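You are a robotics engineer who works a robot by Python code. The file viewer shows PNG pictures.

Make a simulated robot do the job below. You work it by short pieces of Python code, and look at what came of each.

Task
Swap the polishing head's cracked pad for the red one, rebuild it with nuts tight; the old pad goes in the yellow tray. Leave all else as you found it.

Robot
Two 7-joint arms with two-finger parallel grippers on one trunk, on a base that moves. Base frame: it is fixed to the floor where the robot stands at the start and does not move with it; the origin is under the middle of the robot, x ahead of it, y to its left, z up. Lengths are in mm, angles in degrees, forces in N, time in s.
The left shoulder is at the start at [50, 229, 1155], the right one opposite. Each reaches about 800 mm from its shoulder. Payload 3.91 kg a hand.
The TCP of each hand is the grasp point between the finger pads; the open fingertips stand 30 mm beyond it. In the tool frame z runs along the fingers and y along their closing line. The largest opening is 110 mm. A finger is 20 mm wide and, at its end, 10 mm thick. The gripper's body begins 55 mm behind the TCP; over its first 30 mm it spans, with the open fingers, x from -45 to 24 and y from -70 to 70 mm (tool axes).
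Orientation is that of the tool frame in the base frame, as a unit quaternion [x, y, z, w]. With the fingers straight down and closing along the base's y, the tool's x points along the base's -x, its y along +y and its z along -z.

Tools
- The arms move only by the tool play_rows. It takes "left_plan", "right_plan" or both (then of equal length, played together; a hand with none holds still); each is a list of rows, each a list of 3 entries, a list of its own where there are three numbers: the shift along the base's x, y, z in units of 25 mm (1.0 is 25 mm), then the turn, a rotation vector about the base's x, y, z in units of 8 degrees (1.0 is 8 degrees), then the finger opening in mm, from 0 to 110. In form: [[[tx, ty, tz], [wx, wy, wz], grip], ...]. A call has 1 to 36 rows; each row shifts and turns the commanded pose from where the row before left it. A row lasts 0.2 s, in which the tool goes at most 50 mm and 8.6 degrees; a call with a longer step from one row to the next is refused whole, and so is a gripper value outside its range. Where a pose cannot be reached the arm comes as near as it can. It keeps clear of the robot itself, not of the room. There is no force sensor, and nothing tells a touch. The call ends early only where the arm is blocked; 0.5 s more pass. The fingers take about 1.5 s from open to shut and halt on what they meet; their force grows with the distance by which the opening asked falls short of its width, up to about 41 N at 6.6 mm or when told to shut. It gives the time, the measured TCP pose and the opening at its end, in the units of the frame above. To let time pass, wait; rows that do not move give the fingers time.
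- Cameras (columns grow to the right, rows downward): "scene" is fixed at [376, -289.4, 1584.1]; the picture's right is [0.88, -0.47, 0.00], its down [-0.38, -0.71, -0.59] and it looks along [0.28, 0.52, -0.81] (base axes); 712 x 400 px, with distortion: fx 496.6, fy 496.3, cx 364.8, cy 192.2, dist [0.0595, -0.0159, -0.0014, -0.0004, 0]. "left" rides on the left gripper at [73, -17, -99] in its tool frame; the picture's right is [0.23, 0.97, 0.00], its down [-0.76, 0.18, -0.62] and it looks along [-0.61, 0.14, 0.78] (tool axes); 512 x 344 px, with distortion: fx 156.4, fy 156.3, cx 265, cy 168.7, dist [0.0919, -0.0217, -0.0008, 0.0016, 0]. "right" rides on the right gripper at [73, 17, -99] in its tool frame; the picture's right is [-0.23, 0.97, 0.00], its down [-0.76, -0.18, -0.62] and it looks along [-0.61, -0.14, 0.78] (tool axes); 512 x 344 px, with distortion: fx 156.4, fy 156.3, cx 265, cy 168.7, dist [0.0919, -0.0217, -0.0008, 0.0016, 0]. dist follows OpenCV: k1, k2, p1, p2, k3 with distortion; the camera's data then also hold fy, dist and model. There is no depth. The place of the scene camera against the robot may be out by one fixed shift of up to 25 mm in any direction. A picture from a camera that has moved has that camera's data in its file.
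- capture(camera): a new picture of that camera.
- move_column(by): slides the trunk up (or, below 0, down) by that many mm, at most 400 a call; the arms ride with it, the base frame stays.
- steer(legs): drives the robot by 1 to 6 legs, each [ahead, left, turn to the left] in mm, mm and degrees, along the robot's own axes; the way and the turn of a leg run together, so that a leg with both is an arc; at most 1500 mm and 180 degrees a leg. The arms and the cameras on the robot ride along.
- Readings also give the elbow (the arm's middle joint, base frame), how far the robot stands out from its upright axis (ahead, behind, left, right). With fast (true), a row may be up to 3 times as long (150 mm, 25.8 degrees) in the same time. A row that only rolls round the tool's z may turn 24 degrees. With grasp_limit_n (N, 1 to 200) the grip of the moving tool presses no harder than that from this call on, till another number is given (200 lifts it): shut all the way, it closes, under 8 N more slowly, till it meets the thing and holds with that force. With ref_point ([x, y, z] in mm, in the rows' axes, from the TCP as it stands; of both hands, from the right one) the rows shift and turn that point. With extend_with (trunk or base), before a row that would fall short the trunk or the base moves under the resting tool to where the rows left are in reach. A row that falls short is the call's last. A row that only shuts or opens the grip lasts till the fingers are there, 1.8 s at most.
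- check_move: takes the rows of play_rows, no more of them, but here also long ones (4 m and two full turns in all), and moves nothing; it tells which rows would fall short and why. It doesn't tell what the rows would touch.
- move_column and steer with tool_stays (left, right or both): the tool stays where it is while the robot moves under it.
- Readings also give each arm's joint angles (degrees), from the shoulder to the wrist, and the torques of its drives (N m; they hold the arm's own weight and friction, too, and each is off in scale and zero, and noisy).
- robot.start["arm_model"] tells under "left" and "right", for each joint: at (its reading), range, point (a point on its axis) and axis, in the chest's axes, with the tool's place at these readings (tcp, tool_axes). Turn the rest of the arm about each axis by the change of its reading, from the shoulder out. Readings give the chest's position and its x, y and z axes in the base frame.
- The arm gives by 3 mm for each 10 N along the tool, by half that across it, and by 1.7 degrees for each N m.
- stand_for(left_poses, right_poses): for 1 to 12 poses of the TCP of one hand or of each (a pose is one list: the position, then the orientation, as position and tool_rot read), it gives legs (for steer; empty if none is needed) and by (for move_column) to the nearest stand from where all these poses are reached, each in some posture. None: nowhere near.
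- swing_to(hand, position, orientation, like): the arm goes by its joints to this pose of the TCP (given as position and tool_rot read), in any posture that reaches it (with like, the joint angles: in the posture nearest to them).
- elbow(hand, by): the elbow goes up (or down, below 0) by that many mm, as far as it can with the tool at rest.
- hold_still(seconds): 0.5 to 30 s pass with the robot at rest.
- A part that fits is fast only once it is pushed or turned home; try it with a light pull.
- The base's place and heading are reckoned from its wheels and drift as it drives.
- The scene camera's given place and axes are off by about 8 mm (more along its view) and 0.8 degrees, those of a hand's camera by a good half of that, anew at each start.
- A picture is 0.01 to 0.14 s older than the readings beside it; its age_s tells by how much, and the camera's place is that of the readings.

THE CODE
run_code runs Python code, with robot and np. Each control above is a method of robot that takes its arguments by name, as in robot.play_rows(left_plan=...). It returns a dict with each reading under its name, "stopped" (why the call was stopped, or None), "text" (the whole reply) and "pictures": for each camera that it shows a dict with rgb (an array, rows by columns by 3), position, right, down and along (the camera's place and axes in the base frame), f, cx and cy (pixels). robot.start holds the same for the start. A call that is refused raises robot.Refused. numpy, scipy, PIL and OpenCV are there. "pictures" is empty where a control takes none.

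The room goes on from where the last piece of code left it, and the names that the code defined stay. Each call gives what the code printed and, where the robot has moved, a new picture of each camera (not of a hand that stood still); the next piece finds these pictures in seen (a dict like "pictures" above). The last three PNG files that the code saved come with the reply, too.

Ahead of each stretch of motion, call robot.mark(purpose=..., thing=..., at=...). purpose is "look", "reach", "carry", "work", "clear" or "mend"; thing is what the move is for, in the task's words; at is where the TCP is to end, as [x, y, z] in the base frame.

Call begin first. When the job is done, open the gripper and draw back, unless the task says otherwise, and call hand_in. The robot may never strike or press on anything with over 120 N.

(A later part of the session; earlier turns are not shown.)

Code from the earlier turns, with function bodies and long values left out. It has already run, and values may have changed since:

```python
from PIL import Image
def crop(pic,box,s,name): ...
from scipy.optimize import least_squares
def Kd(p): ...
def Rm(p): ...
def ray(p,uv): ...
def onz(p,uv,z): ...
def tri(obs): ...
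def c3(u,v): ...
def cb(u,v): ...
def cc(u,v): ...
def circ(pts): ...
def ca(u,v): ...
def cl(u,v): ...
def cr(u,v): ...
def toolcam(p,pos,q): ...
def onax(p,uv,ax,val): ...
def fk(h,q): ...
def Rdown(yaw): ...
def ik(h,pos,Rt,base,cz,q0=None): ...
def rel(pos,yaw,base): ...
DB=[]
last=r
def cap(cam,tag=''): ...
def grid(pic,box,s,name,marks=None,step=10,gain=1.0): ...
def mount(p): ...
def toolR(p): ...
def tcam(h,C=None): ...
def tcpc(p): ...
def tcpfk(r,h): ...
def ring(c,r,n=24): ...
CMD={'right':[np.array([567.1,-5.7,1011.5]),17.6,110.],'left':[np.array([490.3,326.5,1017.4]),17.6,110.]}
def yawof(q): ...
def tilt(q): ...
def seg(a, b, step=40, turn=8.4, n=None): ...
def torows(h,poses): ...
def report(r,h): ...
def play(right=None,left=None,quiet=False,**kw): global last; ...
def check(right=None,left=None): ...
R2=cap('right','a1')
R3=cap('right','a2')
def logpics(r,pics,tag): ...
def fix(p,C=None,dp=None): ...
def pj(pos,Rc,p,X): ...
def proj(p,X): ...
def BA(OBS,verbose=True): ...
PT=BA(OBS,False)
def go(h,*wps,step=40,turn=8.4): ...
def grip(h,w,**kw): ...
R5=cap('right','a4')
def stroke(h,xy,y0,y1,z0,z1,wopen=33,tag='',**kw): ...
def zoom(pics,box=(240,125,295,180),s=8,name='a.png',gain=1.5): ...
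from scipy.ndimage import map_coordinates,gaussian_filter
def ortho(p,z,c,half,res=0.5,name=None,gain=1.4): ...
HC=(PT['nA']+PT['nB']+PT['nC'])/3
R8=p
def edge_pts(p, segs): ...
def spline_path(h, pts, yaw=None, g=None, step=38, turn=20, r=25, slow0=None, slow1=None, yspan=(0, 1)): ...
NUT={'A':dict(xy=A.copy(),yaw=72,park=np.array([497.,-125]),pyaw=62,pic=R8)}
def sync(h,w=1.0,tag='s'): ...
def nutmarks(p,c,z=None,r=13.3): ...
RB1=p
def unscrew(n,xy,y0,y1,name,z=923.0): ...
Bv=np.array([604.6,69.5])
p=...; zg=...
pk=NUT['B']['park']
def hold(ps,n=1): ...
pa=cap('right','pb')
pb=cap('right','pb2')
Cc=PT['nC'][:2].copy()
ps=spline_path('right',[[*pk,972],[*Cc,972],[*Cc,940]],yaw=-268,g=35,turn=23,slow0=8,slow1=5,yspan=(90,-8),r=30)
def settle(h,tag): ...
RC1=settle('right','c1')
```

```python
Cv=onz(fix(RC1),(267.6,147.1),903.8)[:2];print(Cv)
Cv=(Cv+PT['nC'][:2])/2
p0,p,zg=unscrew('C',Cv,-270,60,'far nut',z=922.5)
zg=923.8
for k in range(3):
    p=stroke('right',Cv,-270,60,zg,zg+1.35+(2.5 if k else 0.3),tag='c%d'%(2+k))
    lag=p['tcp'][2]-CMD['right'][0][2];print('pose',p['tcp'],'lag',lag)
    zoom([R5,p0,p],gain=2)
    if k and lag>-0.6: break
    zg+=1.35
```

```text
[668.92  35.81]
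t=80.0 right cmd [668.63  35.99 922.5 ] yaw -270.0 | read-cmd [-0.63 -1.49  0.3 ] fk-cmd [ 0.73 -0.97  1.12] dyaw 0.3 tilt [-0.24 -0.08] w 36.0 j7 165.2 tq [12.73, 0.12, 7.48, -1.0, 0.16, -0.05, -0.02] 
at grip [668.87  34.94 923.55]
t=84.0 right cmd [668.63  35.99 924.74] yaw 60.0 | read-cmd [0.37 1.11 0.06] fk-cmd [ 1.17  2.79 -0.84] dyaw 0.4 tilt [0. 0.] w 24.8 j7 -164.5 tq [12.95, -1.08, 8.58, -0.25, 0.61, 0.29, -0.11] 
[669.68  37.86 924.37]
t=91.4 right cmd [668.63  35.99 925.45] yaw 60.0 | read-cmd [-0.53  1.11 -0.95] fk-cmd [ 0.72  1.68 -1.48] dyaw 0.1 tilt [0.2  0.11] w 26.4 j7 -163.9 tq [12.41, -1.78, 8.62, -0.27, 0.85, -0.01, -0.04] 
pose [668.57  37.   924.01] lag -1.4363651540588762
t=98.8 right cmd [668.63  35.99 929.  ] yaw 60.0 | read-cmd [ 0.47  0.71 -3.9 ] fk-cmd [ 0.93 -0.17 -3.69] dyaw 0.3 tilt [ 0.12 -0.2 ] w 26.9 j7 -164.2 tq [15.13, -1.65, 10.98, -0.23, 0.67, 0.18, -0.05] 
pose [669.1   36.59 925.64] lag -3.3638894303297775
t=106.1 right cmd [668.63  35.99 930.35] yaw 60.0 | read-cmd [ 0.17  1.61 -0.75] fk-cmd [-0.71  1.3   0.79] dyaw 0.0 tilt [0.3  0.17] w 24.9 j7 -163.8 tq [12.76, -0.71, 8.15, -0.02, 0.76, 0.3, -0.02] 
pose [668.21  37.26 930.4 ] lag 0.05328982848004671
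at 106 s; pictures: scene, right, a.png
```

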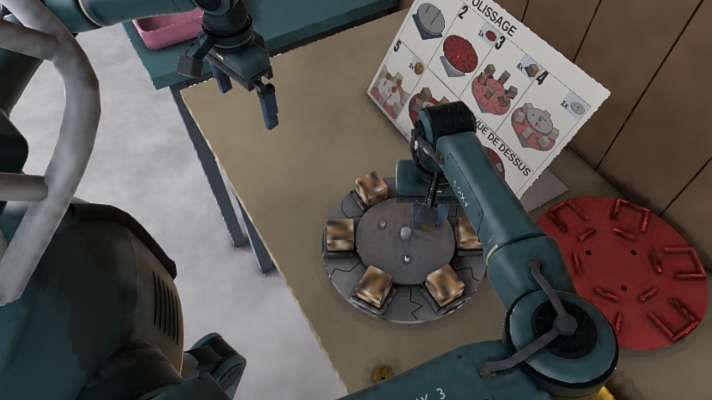

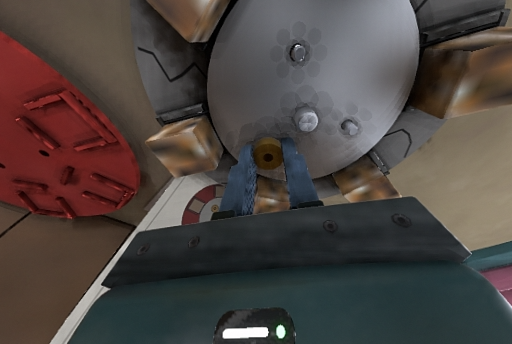

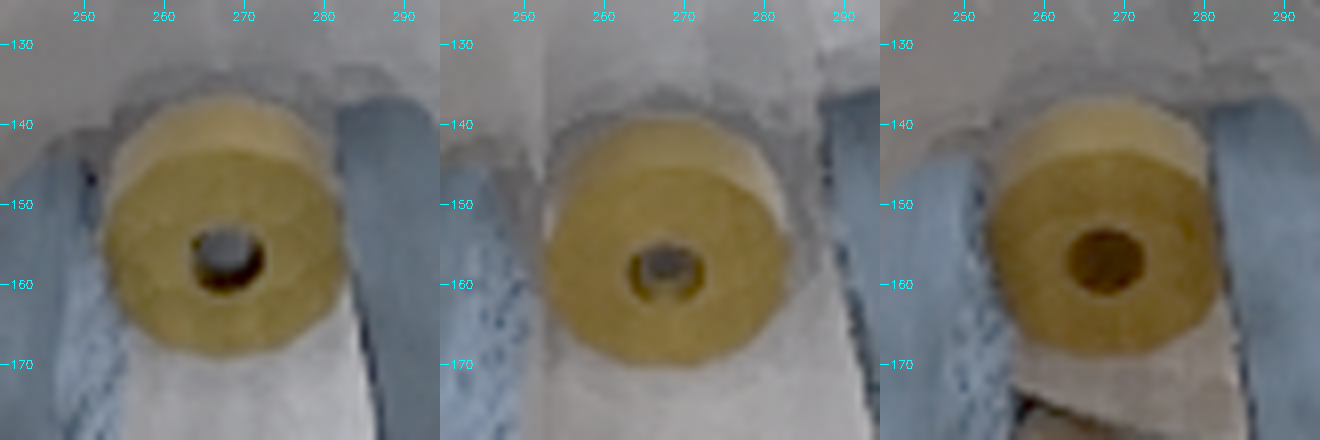

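```python
NUT['C']=dict(xy=Cv.copy(),yaw=60,park=np.array([542.,-198]),pyaw=52,pic=p)
pk=NUT['C']['park']
robot.mark(purpose='carry',thing='far nut',at=[*pk,856])
play(right=go('right',([*Cv,937],None,None,dict(step=3.5))))
lag=last['right_position'][2]-937
if lag>-2.5:
    K=np.array([626.4,34.5])
    ps=spline_path('right',[[*Cv,975],[*pk,975],[*pk,855.8]],yaw=52,slow0=10,slow1=3,yspan=(30,-60))
    pl=spline_path('left',[[*K,1000],[*K,962]],yaw=3,g=32,slow0=10,slow1=6,turn=8,r=40,yspan=(0,.8))
    pl=[tuple(CMD['left'])]*max(7,len(ps)-len(pl))+pl
    print(len(ps),len(pl))
    if 'every row' in check(right=ps,left=pl):
        play(right=ps,left=pl)
        pa=cap('right','pc');print(pa['tcp'])
        robot.mark(purpose='clear',thing='far nut',at=[*pk,900])
        grip('right',36)
        pb=cap('right','pc2');print(pb['tcp']);NUT['C']['parkpic']=pb
        LK=cap('left','k1');print(LK['tcp'])
        grid(LK,(170,40,370,200),6,'a.png',proj(fix(LK),[PT['knob']]+[PT[n]-[0,0,2.3] for n in('nA','nB','nC')]),gain=1.2)
```

```text
t=107.1 right cmd [668.63  35.99 937.  ] yaw 60.0 | read-cmd [-1.83 -0.19  0.6 ] fk-cmd [-2.29  0.58  0.73] dyaw 0.2 tilt [ 0.06 -0.1 ] w 24.9 j7 -163.8 tq [12.74, -0.43, 8.27, -1.3, 0.06, -0.08, -0.1] 
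14 19
every row is in reach
t=111.3 right cmd [ 542.  -198.   855.8] yaw 52.0 | read-cmd [-2.3  0.  -0.6] fk-cmd [-2.63 -2.02  0.21] dyaw 0.1 tilt [0. 0.] w 24.9 j7 -157.4 tq [7.1, 0.97, 6.64, 0.03, 0.15, -0.05, -0.04] 
t=111.3 left cmd [626.4  34.5 962. ] yaw 3.0 | read-cmd [-1.4  2.6  2.1] fk-cmd [-0.83  0.91  1.88] dyaw 0.2 tilt [0. 0.] w 31.7 j7 57.4 tq [18.99, 0.56, 3.58, -0.22, 0.04, 0.06, -0.02] 
[ 539.82 -199.45  855.67]
t=111.8 right cmd [ 542.  -198.   855.8] yaw 52.0 | read-cmd [-2.3  0.1 -0.6] fk-cmd [-2.7  -1.95  0.14] dyaw 0.1 tilt [0. 0.] w 36.2 j7 -157.4 tq [6.77, 0.72, 6.24, 0.16, 0.17, 0.0, -0.03] 
[ 539.8  -199.4   855.68]
[625.32  36.72 964.15]
at 112 s; pictures: scene, right, left, a.png
```

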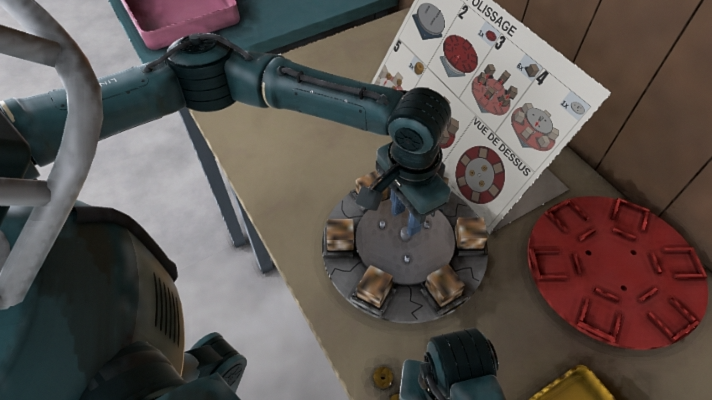

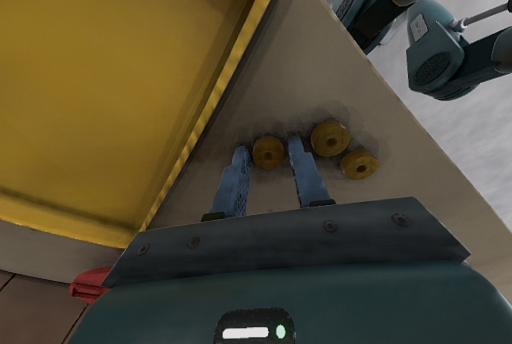

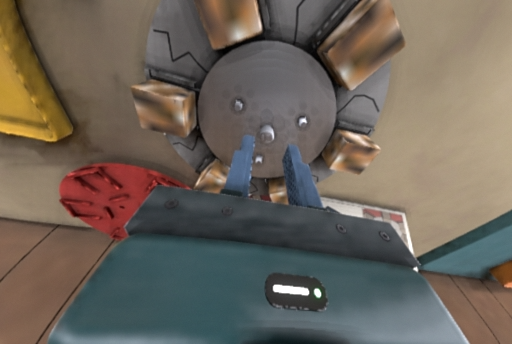

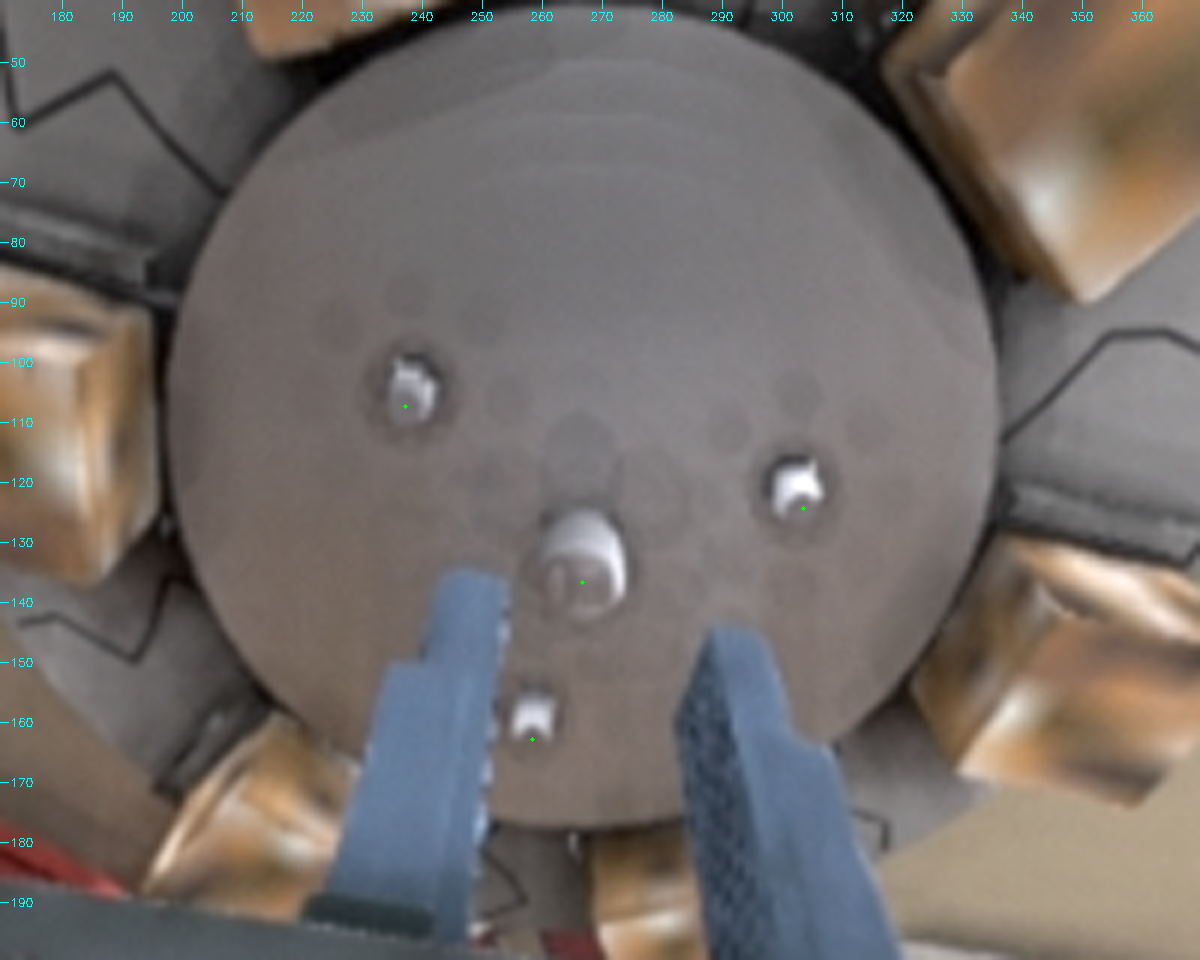

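```python
def rim_obs(p,c,r,z,angs,span=5,sign=0):
    f=fix(p);im=p['rgb'].astype(float).mean(2);out=[]
    for a in angs:
        d=np.array([np.cos(np.radians(a)),np.sin(np.radians(a)),0]);t=np.linspace(-span,span,81)
        W=np.array([c[0],c[1],z])+np.outer(r+t,d);uv=proj(f,W)
        if (uv<2).any() or (uv[:,0]>509).any() or (uv[:,1]>200).any() or ((W[0]-f['position'])@f['along'])<30: continue
        g=np.gradient(gaussian_filter(map_coordinates(im,[uv[:,1],uv[:,0]],order=1),2))
        g=g*sign if sign else np.abs(g);k=g[3:-3].argmax()+3
        if g[k]>1.0: out.append(uv[k])
    return out
pics=[R2,R3,RB1,RC1,LK,NUT['B']['pic'],NUT['C']['pic']]
E=[(fix(p),rim_obs(p,HC,81,887,range(0,360,6),sign=-1)) for p in pics]
def f(x): return np.concatenate([[np.linalg.norm(onz(fp,uv,x[3])[:2]-x[:2])-x[2] for uv in e] for fp,e in E])
s=least_squares(f,[*HC[:2],81,887],loss='cauchy',f_scale=.4);print(s.x,np.median(np.abs(s.fun)),[len(e[1]) for e in E])
PLZ=s.x[3]
Image.fromarray(np.vstack([np.hstack([ortho(p_,PLZ,HC,60,.25) for p_ in pr]) for pr in ((RB1,RC1,LK),(NUT['B']['pic'],NUT['C']['pic'],R2))])).save('a.png')
```

```text
[627.2   34.49  79.58 886.78] 0.24337711187408217 [41, 45, 40, 51, 49, 39, 40]
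at 112 s; pictures: a.png
```

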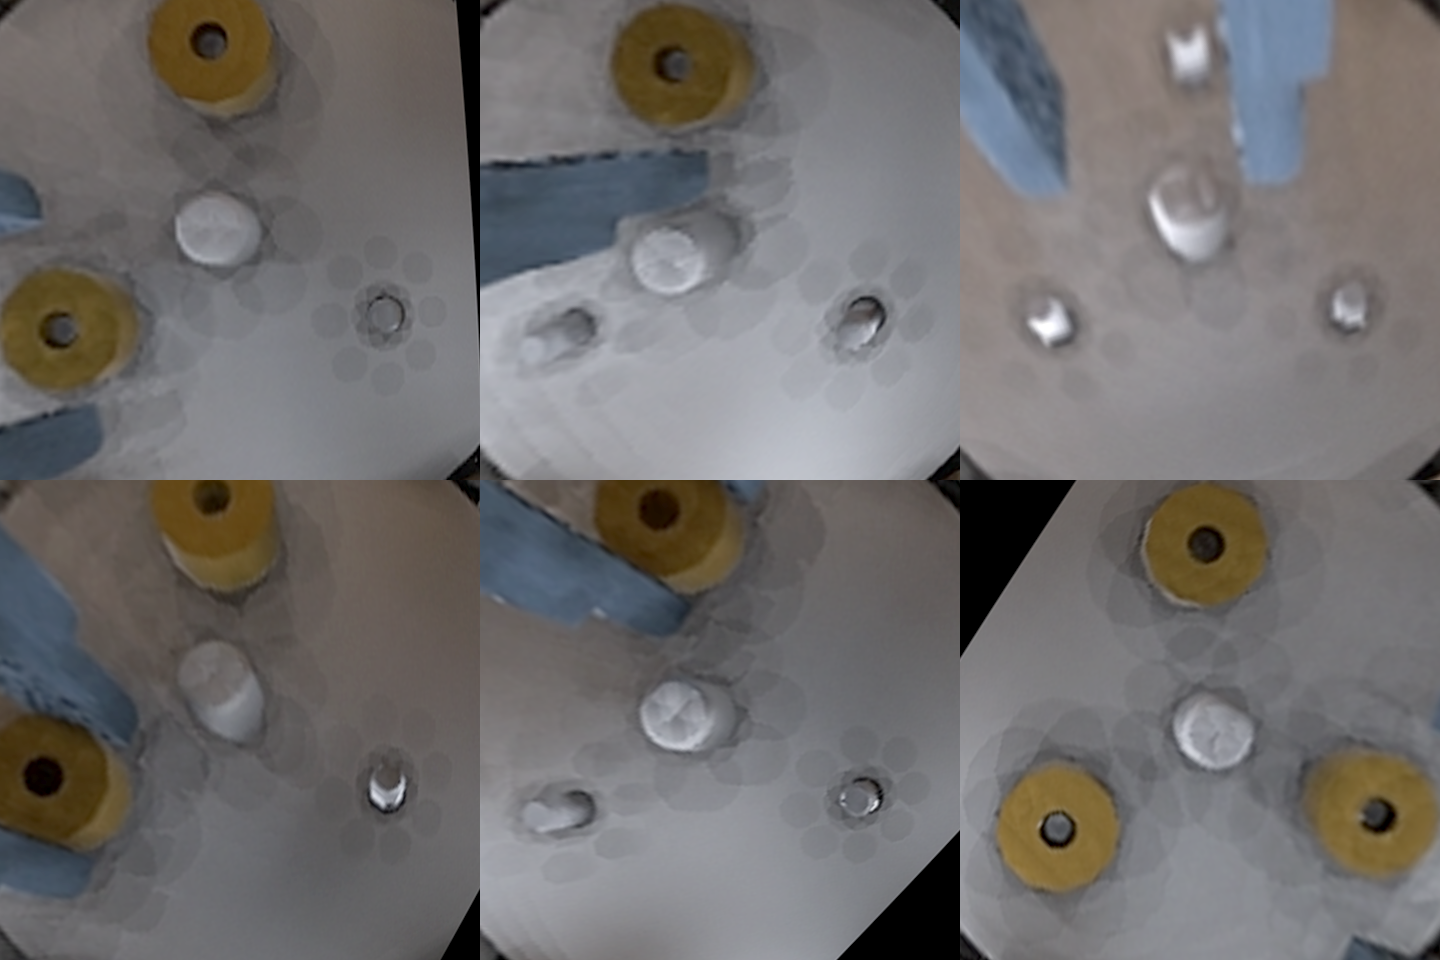

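```python
CMD['left'][0]=LK['tcp'].copy()-[0,0,0.3]
CMD['right'][0]=pb['tcp'].copy()
Kv=onz(fix(LK),(266.2,137.3),908.4)[:2];print(Kv)
K=(Kv+np.array([626.7,34.4]))/2
robot.mark(purpose='reach',thing='clamp plate',at=[*K,921])
play(left=spline_path('left',[[*K,945],[*K,921]],g=28,slow0=10,slow1=3,step=15))
LK2=cap('left','k2');print(LK2['tcp'])
grid(LK2,(190,80,350,210),7,'a.png',proj(fix(LK2),np.vstack([ring(PT['knob'],8,12),[*LK2['tcp'][:2],908.4]])),gain=1.2)
```

```text
[627.26  34.46]
t=113.0 left cmd [626.98  34.43 921.  ] yaw 3.0 | read-cmd [ 2.12 -0.13 -0.3 ] fk-cmd [ 1.99 -0.91 -0.27] dyaw 0.2 tilt [ 0.   -0.11] w 28.4 j7 56.4 tq [18.67, -0.64, 3.61, -0.29, 0.02, -0.01, -0.04] 
[628.95  34.13 920.47]
at 113 s; pictures: scene, left, a.png
```

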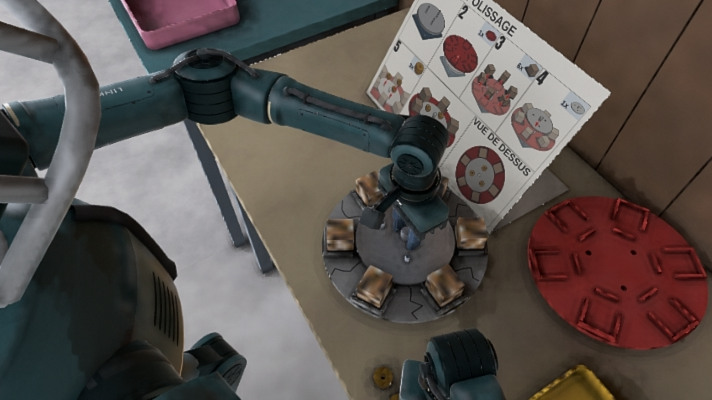

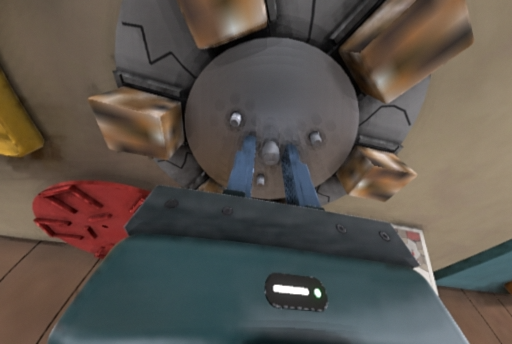

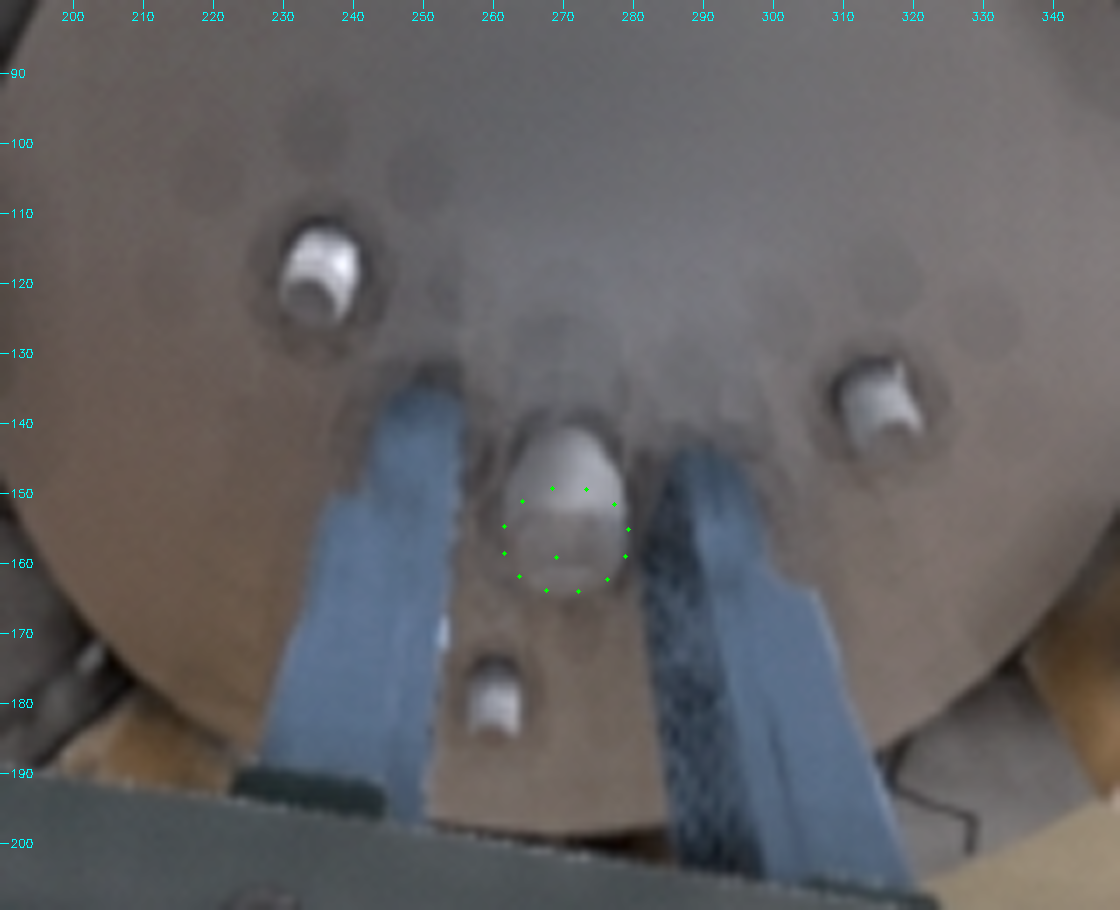

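```python
robot.mark(purpose='carry',thing='clamp plate',at=[560,420,859])
grip('left',0)
LK3=cap('left','k3');print(LK3['tcp'])
play(left=go('left',([*K,933],None,None,dict(step=4)),([*K,950],None,None,dict(step=9))))
LK4=settle('left','k4')
a=grid(LK3,(190,60,360,210),4,None,gain=1.2);b=grid(LK4,(190,60,360,210),4,None,gain=1.2)
Image.fromarray(np.hstack([a,b])).save('a.png')
```

```text
t=113.8 left cmd [626.98  34.43 921.  ] yaw 3.0 | read-cmd [ 2.12 -0.13 -0.3 ] fk-cmd [ 1.99 -0.81 -0.27] dyaw 0.2 tilt [ 0.   -0.11] w 15.0 j7 56.4 tq [18.55, -0.21, 3.65, -0.3, 0.26, 0.02, -0.01] 
[628.96  34.19 920.48]
t=115.4 left cmd [626.98  34.43 950.  ] yaw 3.0 | read-cmd [ 1.92 -2.83 -0.6 ] fk-cmd [ 2.75 -2.17 -1.11] dyaw 0.2 tilt [ 0.   -0.11] w 15.0 j7 56.7 tq [20.67, -0.6, 4.19, -0.61, 0.17, -0.11, -0.04] 
k4 pose [628.91  32.52 949.59] off [ 1.92 -1.91 -0.41]
at 115 s; pictures: scene, left, a.png
```

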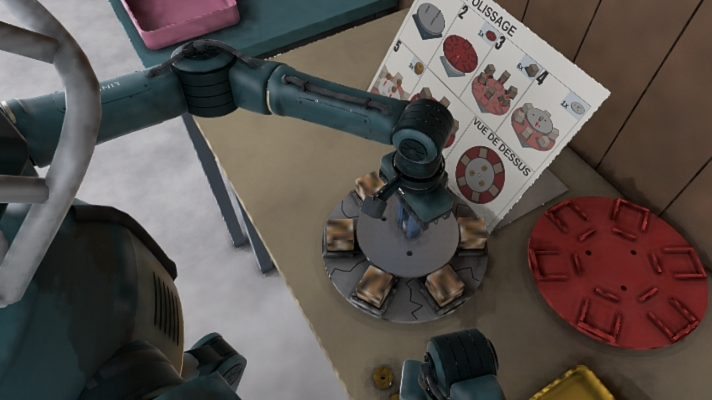

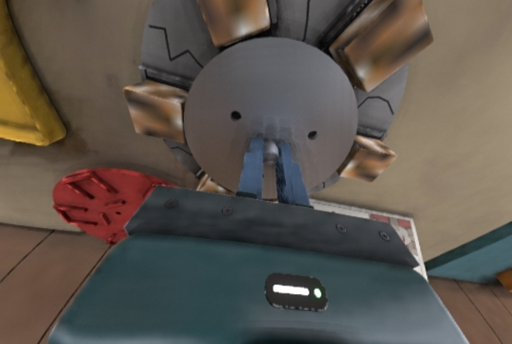

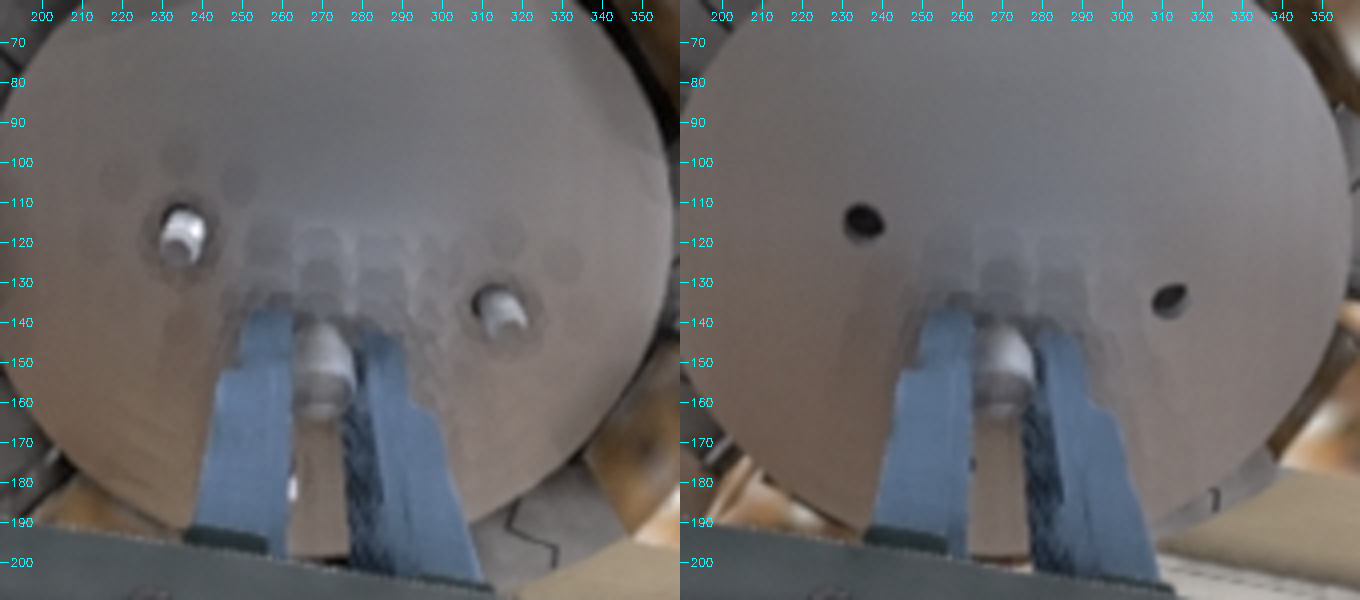

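```python
CMD['left'][0]=CMD['left'][0]+[1.5,-1.3,-0.4]
PP=np.array([560.,425])
pl=spline_path('left',[[*K,985],[*PP,985],[*PP,859]],slow0=10,slow1=3,step=34,r=35)
pk=NUT['C']['park']
ps=spline_path('right',[[*CMD['right'][0][:2],975],[630,-72,975]],yaw=-87.5,g=58,turn=8.2,slow0=8,slow1=6,yspan=(45,-1),r=40)
print(len(pl),len(ps))
if 'every row' in check(right=ps,left=pl):
    play(right=ps,left=pl)
    LP=cap('left','pp');print(LP['tcp']);RK=cap('right','blk')
```

```text
19 20
every row is in reach
t=120.8 right cmd [630. -72. 975.] yaw -87.5 | read-cmd [ 1.2  2.3 -0.3] fk-cmd [1.11 2.78 0.23] dyaw 0.3 tilt [-0.24  0.08] w 58.4 j7 -16.0 tq [10.74, -0.78, 7.76, -0.89, 0.11, -0.05, -0.02] 
t=120.8 left cmd [560. 425. 859.] yaw 3.0 | read-cmd [ 2.4  1.  -0.7] fk-cmd [ 1.4   0.18 -0.75] dyaw 0.2 tilt [ 0.   -0.11] w 15.0 j7 19.4 tq [19.5, 2.48, 4.46, -0.03, 0.11, -0.08, -0.04] 
[561.57 425.3  858.27]
at 121 s; pictures: scene, right, left
```

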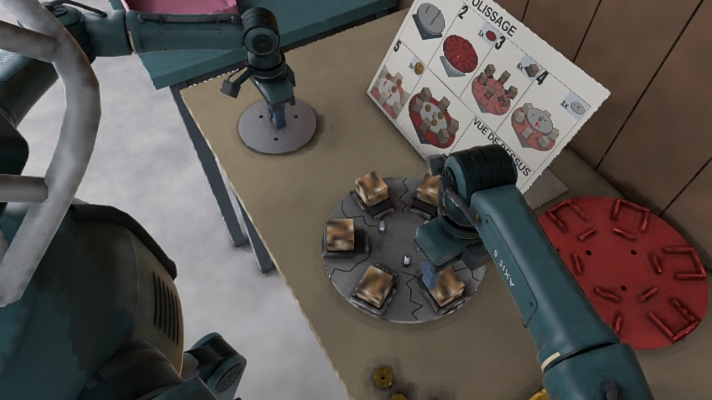

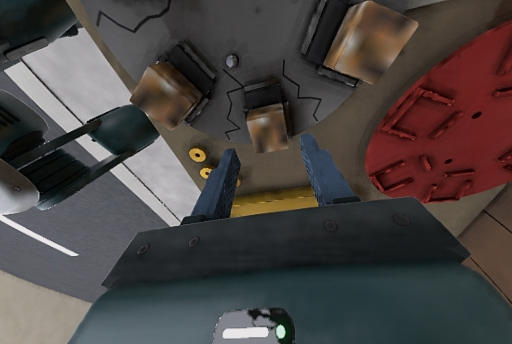

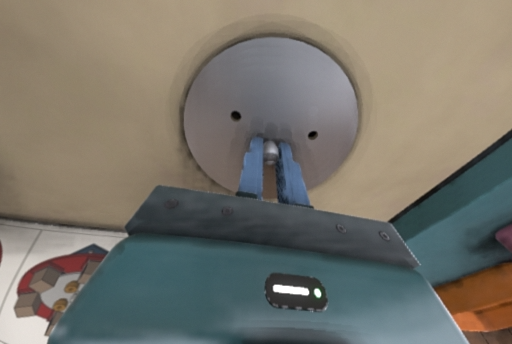

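```python
play(left=go('left',([*PP,855.5],None,None,dict(step=2))))
LP=cap('left','pp');print(LP['tcp'])
grid(RK,(110,0,430,170),4,'a.png',gain=1.8)
Image.fromarray(np.hstack([ortho(RK,z,(627,-30),110,1/3,gain=1.8) for z in (881,914.7)])).save('b.png')
```

```text
t=121.4 left cmd [560.  425.  855.5] yaw 3.0 | read-cmd [1.6 0.7 2.5] fk-cmd [1.28 0.33 1.88] dyaw 0.2 tilt [ 0.   -0.11] w 15.0 j7 19.3 tq [15.62, 1.64, 3.52, -0.81, -0.04, 0.3, -0.07] 
[561.39 425.43 857.39]
at 121 s; pictures: scene, a.png, b.png
```

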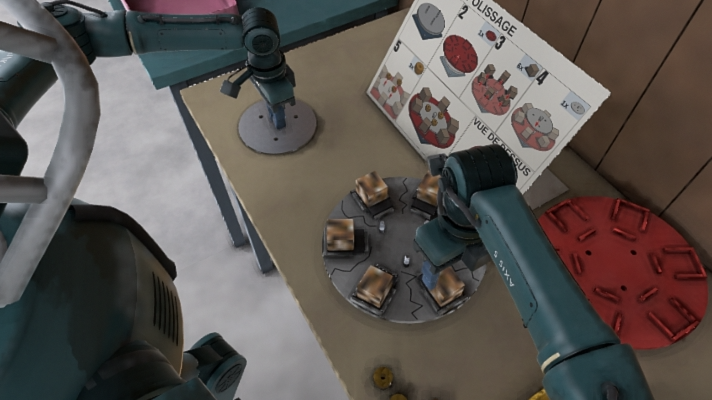

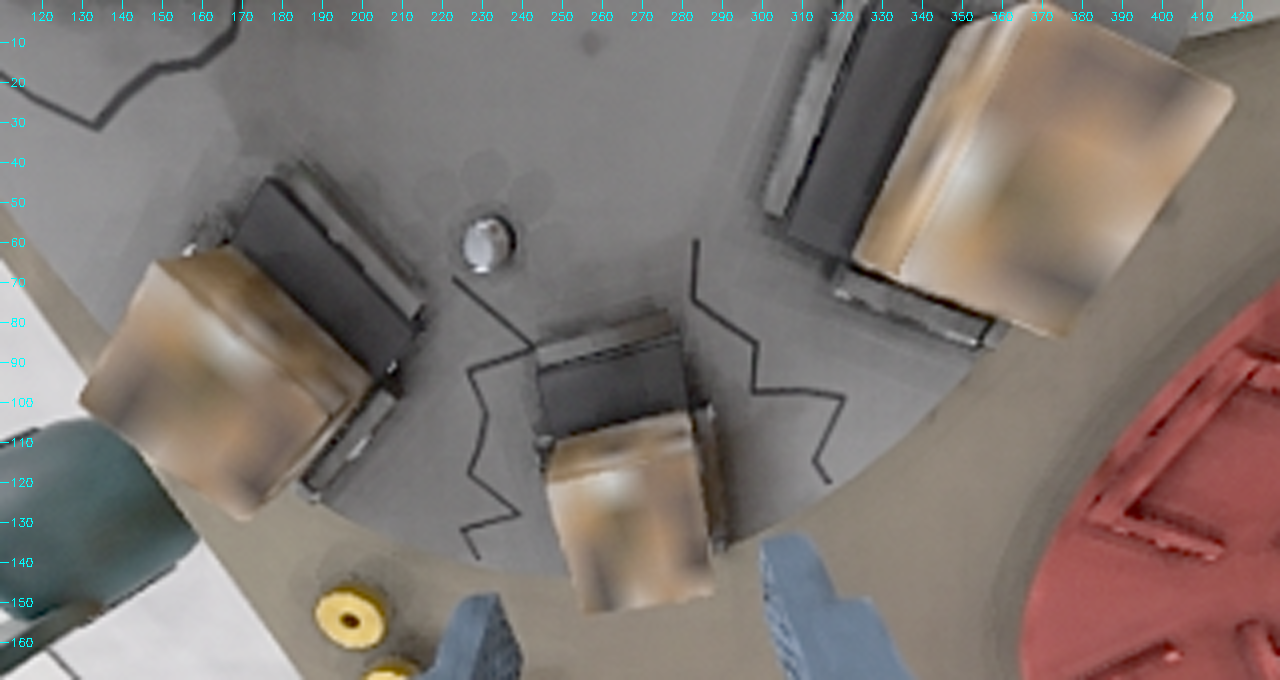

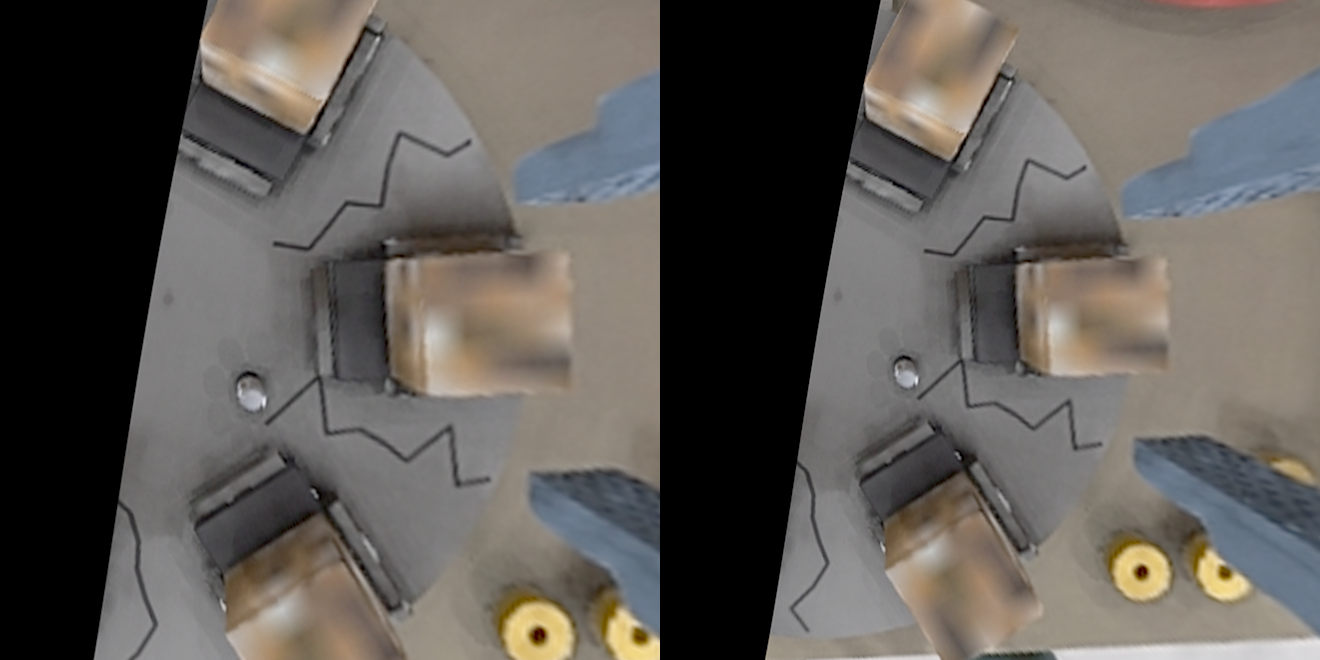

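```python
HC2=np.array([626.8,34.4]);A0=2.6
def blkxy(a,r=104.2,c=None): return (HC2 if c is None else c)+r*np.array([np.cos(np.radians(a)),np.sin(np.radians(a))])
robot.mark(purpose='clear',thing='clamp plate',at=[*PP,900])
play(left=go('left',([*PP,857.5],None,0))+[(np.array([*PP,857.5]),3,30)])
LPP=cap('left','pp2');print(LPP['tcp'])
BL={k:dict(a=k+A0-2,xy=blkxy(k+A0-2)) for k in (32,92,152,212,272,332)}
for k,h,y,pk,py in [(272,'right',-87.4,(600,-172),-87.4),(332,'right',-27.4,(662,-172),-87.4),(32,'right',32.6,(724,-172),-87.4),(92,'left',-87.4,(680,255),-87.4),(152,'left',-27.4,(590,260),-27.4),(212,'left',32.6,(495,245),32.6)]:
    BL[k].update(h=h,yaw=y,park=np.array(pk,float),pyaw=py);print(k,BL[k]['xy'])
CMD['left'][0]=CMD['left'][0]+[1.0,0.3,0]
CMD['right'][0]=CMD['right'][0]+[0.9,2.0,0]
b=BL[92]['xy'];c=BL[272]['xy']
pl=spline_path('left',[[*CMD['left'][0][:2],975],[*b,975],[*b,950]],yaw=-87.4,g=56,turn=8.2,slow0=8,slow1=5,yspan=(40,-15),r=35)
ps=spline_path('right',[[*c,950]],yaw=-87.4,g=56,step=8,slow1=4)
ps=[tuple(CMD['right'])]*(len(pl)-len(ps))+ps
robot.mark(purpose='reach',thing='blocks',at=[*b,923])
if 'every row' in check(right=ps,left=pl):
    play(right=ps,left=pl)
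    pr=settle('right','h272');pl_=settle('left','h92')
def blkpts(xy,a,z=914.7,r0=-19.5,r1=19.5,w=19.5):
    u=np.array([np.cos(np.radians(a)),np.sin(np.radians(a))]);v=np.array([-u[1],u[0]])
    return np.array([[*(xy+u*i+v*j),z] for i in (r0,r1) for j in (-w,w)])
def showblk(pairs,name='a.png',box=(205,95,325,195),s=6):
    Image.fromarray(np.hstack([grid(p,box,s,None,proj(fix(p),blkpts(xy,a,z)),gain=1.4) for p,xy,a,z in pairs])).save(name)
showblk([(pr,c,BL[272]['a'],914.7),(pl_,b,BL[92]['a'],914.7)])
```

```text
t=122.1 left cmd [560.  425.  857.5] yaw 3.0 | read-cmd [-0.6 -0.2 -1.4] fk-cmd [-0.08 -0.76 -1.68] dyaw 0.2 tilt [ 0.   -0.11] w 29.5 j7 19.5 tq [17.17, 3.07, 3.83, 0.07, 0.11, 0.03, -0.03] 
[559.61 424.45 856.06]
272 [631.53 -69.69]
332 [719.31 -13.55]
32 [714.58  90.54]
92 [622.07 138.49]
152 [534.29  82.35]
212 [539.02 -21.74]
every row is in reach
t=125.8 right cmd [631.53 -69.69 950.  ] yaw -87.4 | read-cmd [ 0.37 -1.91  0.9 ] fk-cmd [-0.97 -2.82  2.  ] dyaw 0.2 tilt [-0.24  0.08] w 55.9 j7 -16.0 tq [10.52, -1.57, 7.91, -1.14, 0.04, -0.1, 0.0] 
t=125.8 left cmd [622.07 138.49 950.  ] yaw -87.4 | read-cmd [-1.77 -1.69 -0.3 ] fk-cmd [-1.15 -1.89 -0.26] dyaw 0.3 tilt [-0.17  0.16] w 55.8 j7 -38.3 tq [19.41, 0.82, 3.88, -0.51, 0.0, -0.02, -0.03] 
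h272 pose [631.04 -72.31 950.62] off [-0.49 -2.62  0.62]
h92 pose [621.41 137.17 949.64] off [-0.66 -1.32 -0.36]
at 126 s; pictures: scene, right, left, a.png
```

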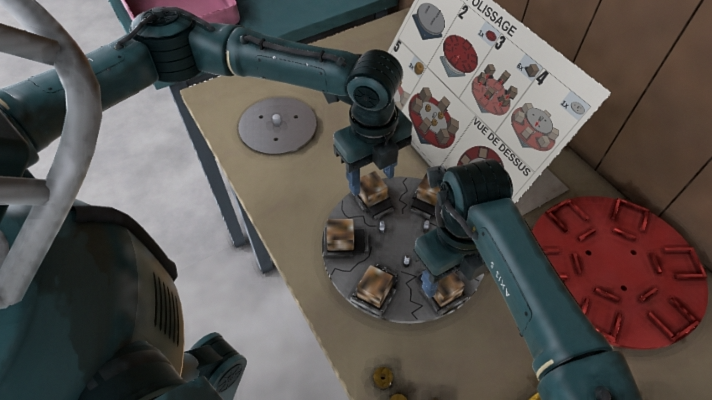

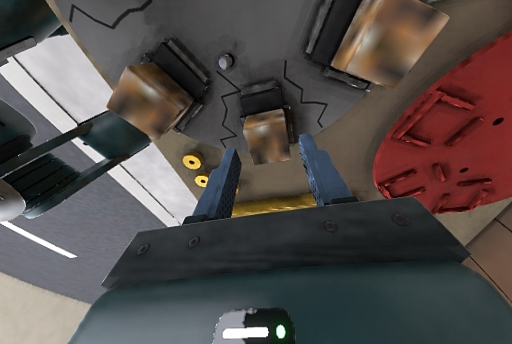

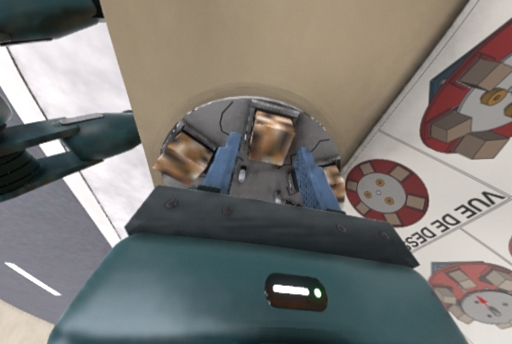

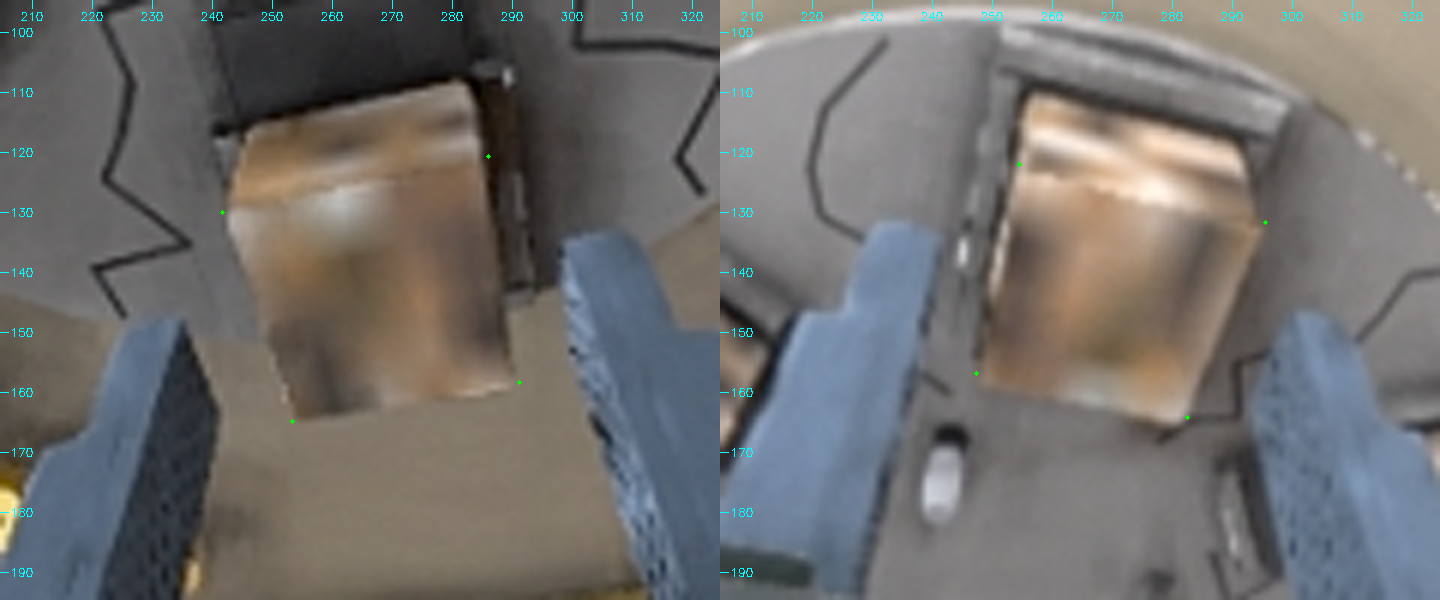

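```python
def adj(h,p,w=0.5): CMD[h][0]=CMD[h][0]+w*(p['tcp']-CMD[h][0])
adj('right',pr,.7);adj('left',pl_,.6)
def both(fn,keys): return {BL[k]['h']:fn(k,BL[k]['h']) for k in keys}
def take(keys):
    robot.mark(purpose='reach',thing='blocks',at=[*BL[keys[0]]['xy'],923])
    play(**both(lambda k,h:spline_path(h,[[*BL[k]['xy'],923]],step=10,slow1=4),keys))
    robot.mark(purpose='carry',thing='blocks',at=[*BL[keys[0]]['park'],868])
    play(**both(lambda k,h:[(CMD[h][0].copy(),CMD[h][1],0)],keys))
    for k in keys:
        BL[k]['gpic']=cap(BL[k]['h'],'g%d'%k);print(k,BL[k]['gpic']['tcp'],BL[k]['gpic']['w'])
take([272,92])
play(**both(lambda k,h:spline_path(h,[[*BL[k]['xy'],945]],step=10,slow0=3),[272,92]))
for k in (272,92): BL[k]['lpic']=settle(BL[k]['h'],'l%d'%k)
Image.fromarray(np.vstack([np.hstack([grid(BL[k][t],(195,70,345,195),4,None,gain=1.5) for t in('gpic','lpic')]) for k in (272,92)])).save('a.png')
```

```text
t=127.2 right cmd [631.53 -69.69 923.  ] yaw -87.4 | read-cmd [ 0.97 -0.61  0.3 ] fk-cmd [ 0.27  0.84 -0.11] dyaw -0.0 tilt [-0.16 -0.  ] w 55.9 j7 -15.8 tq [10.73, -0.88, 7.87, -0.64, 0.15, -0.03, -0.06] 
t=127.2 left cmd [622.07 138.49 923.  ] yaw -87.4 | read-cmd [-1.47  1.51 -0.4 ] fk-cmd [-0.24  2.97 -0.83] dyaw 0.3 tilt [-0.17  0.16] w 55.8 j7 -38.8 tq [20.05, 0.04, 3.93, -0.28, 0.12, -0.1, -0.03] 
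t=128.3 right cmd [631.53 -69.69 923.  ] yaw -87.4 | read-cmd [ 0.87 -0.61  0.4 ] fk-cmd [ 0.27  0.84 -0.11] dyaw 0.1 tilt [-0.24 -0.09] w 38.4 j7 -15.8 tq [11.03, -0.32, 7.7, -0.79, 0.11, -0.05, -0.03] 
t=128.3 left cmd [622.07 138.49 923.  ] yaw -87.4 | read-cmd [-1.47  1.41 -0.2 ] fk-cmd [-0.24  2.97 -0.83] dyaw 0.3 tilt [-0.17  0.16] w 38.3 j7 -38.8 tq [19.7, -0.44, 3.88, -0.34, 0.07, -0.07, -0.04] 
272 [631.74 -69.81 923.32] 38.4
92 [621.27 140.49 922.4 ] 38.3
t=129.4 right cmd [631.53 -69.69 945.  ] yaw -87.4 | read-cmd [-0.03  0.59 -0.3 ] fk-cmd [-0.33  2.35 -1.13] dyaw -0.0 tilt [-0.24 -0.09] w 38.4 j7 -15.7 tq [11.3, -1.31, 8.43, -1.02, 0.23, -0.01, -0.08] 
t=129.4 left cmd [622.07 138.49 945.  ] yaw -87.4 | read-cmd [-0.17  1.71  0.1 ] fk-cmd [-0.71  2.47 -0.53] dyaw 0.3 tilt [-0.17  0.16] w 38.3 j7 -38.4 tq [21.25, -0.17, 4.53, -0.55, 0.19, -0.15, -0.12] 
l272 pose [631.31 -68.19 944.57] off [-0.21  1.5  -0.43]
l92 pose [621.03 139.07 944.62] off [-1.04  0.57 -0.38]
at 129 s; pictures: scene, right, left, a.png
```

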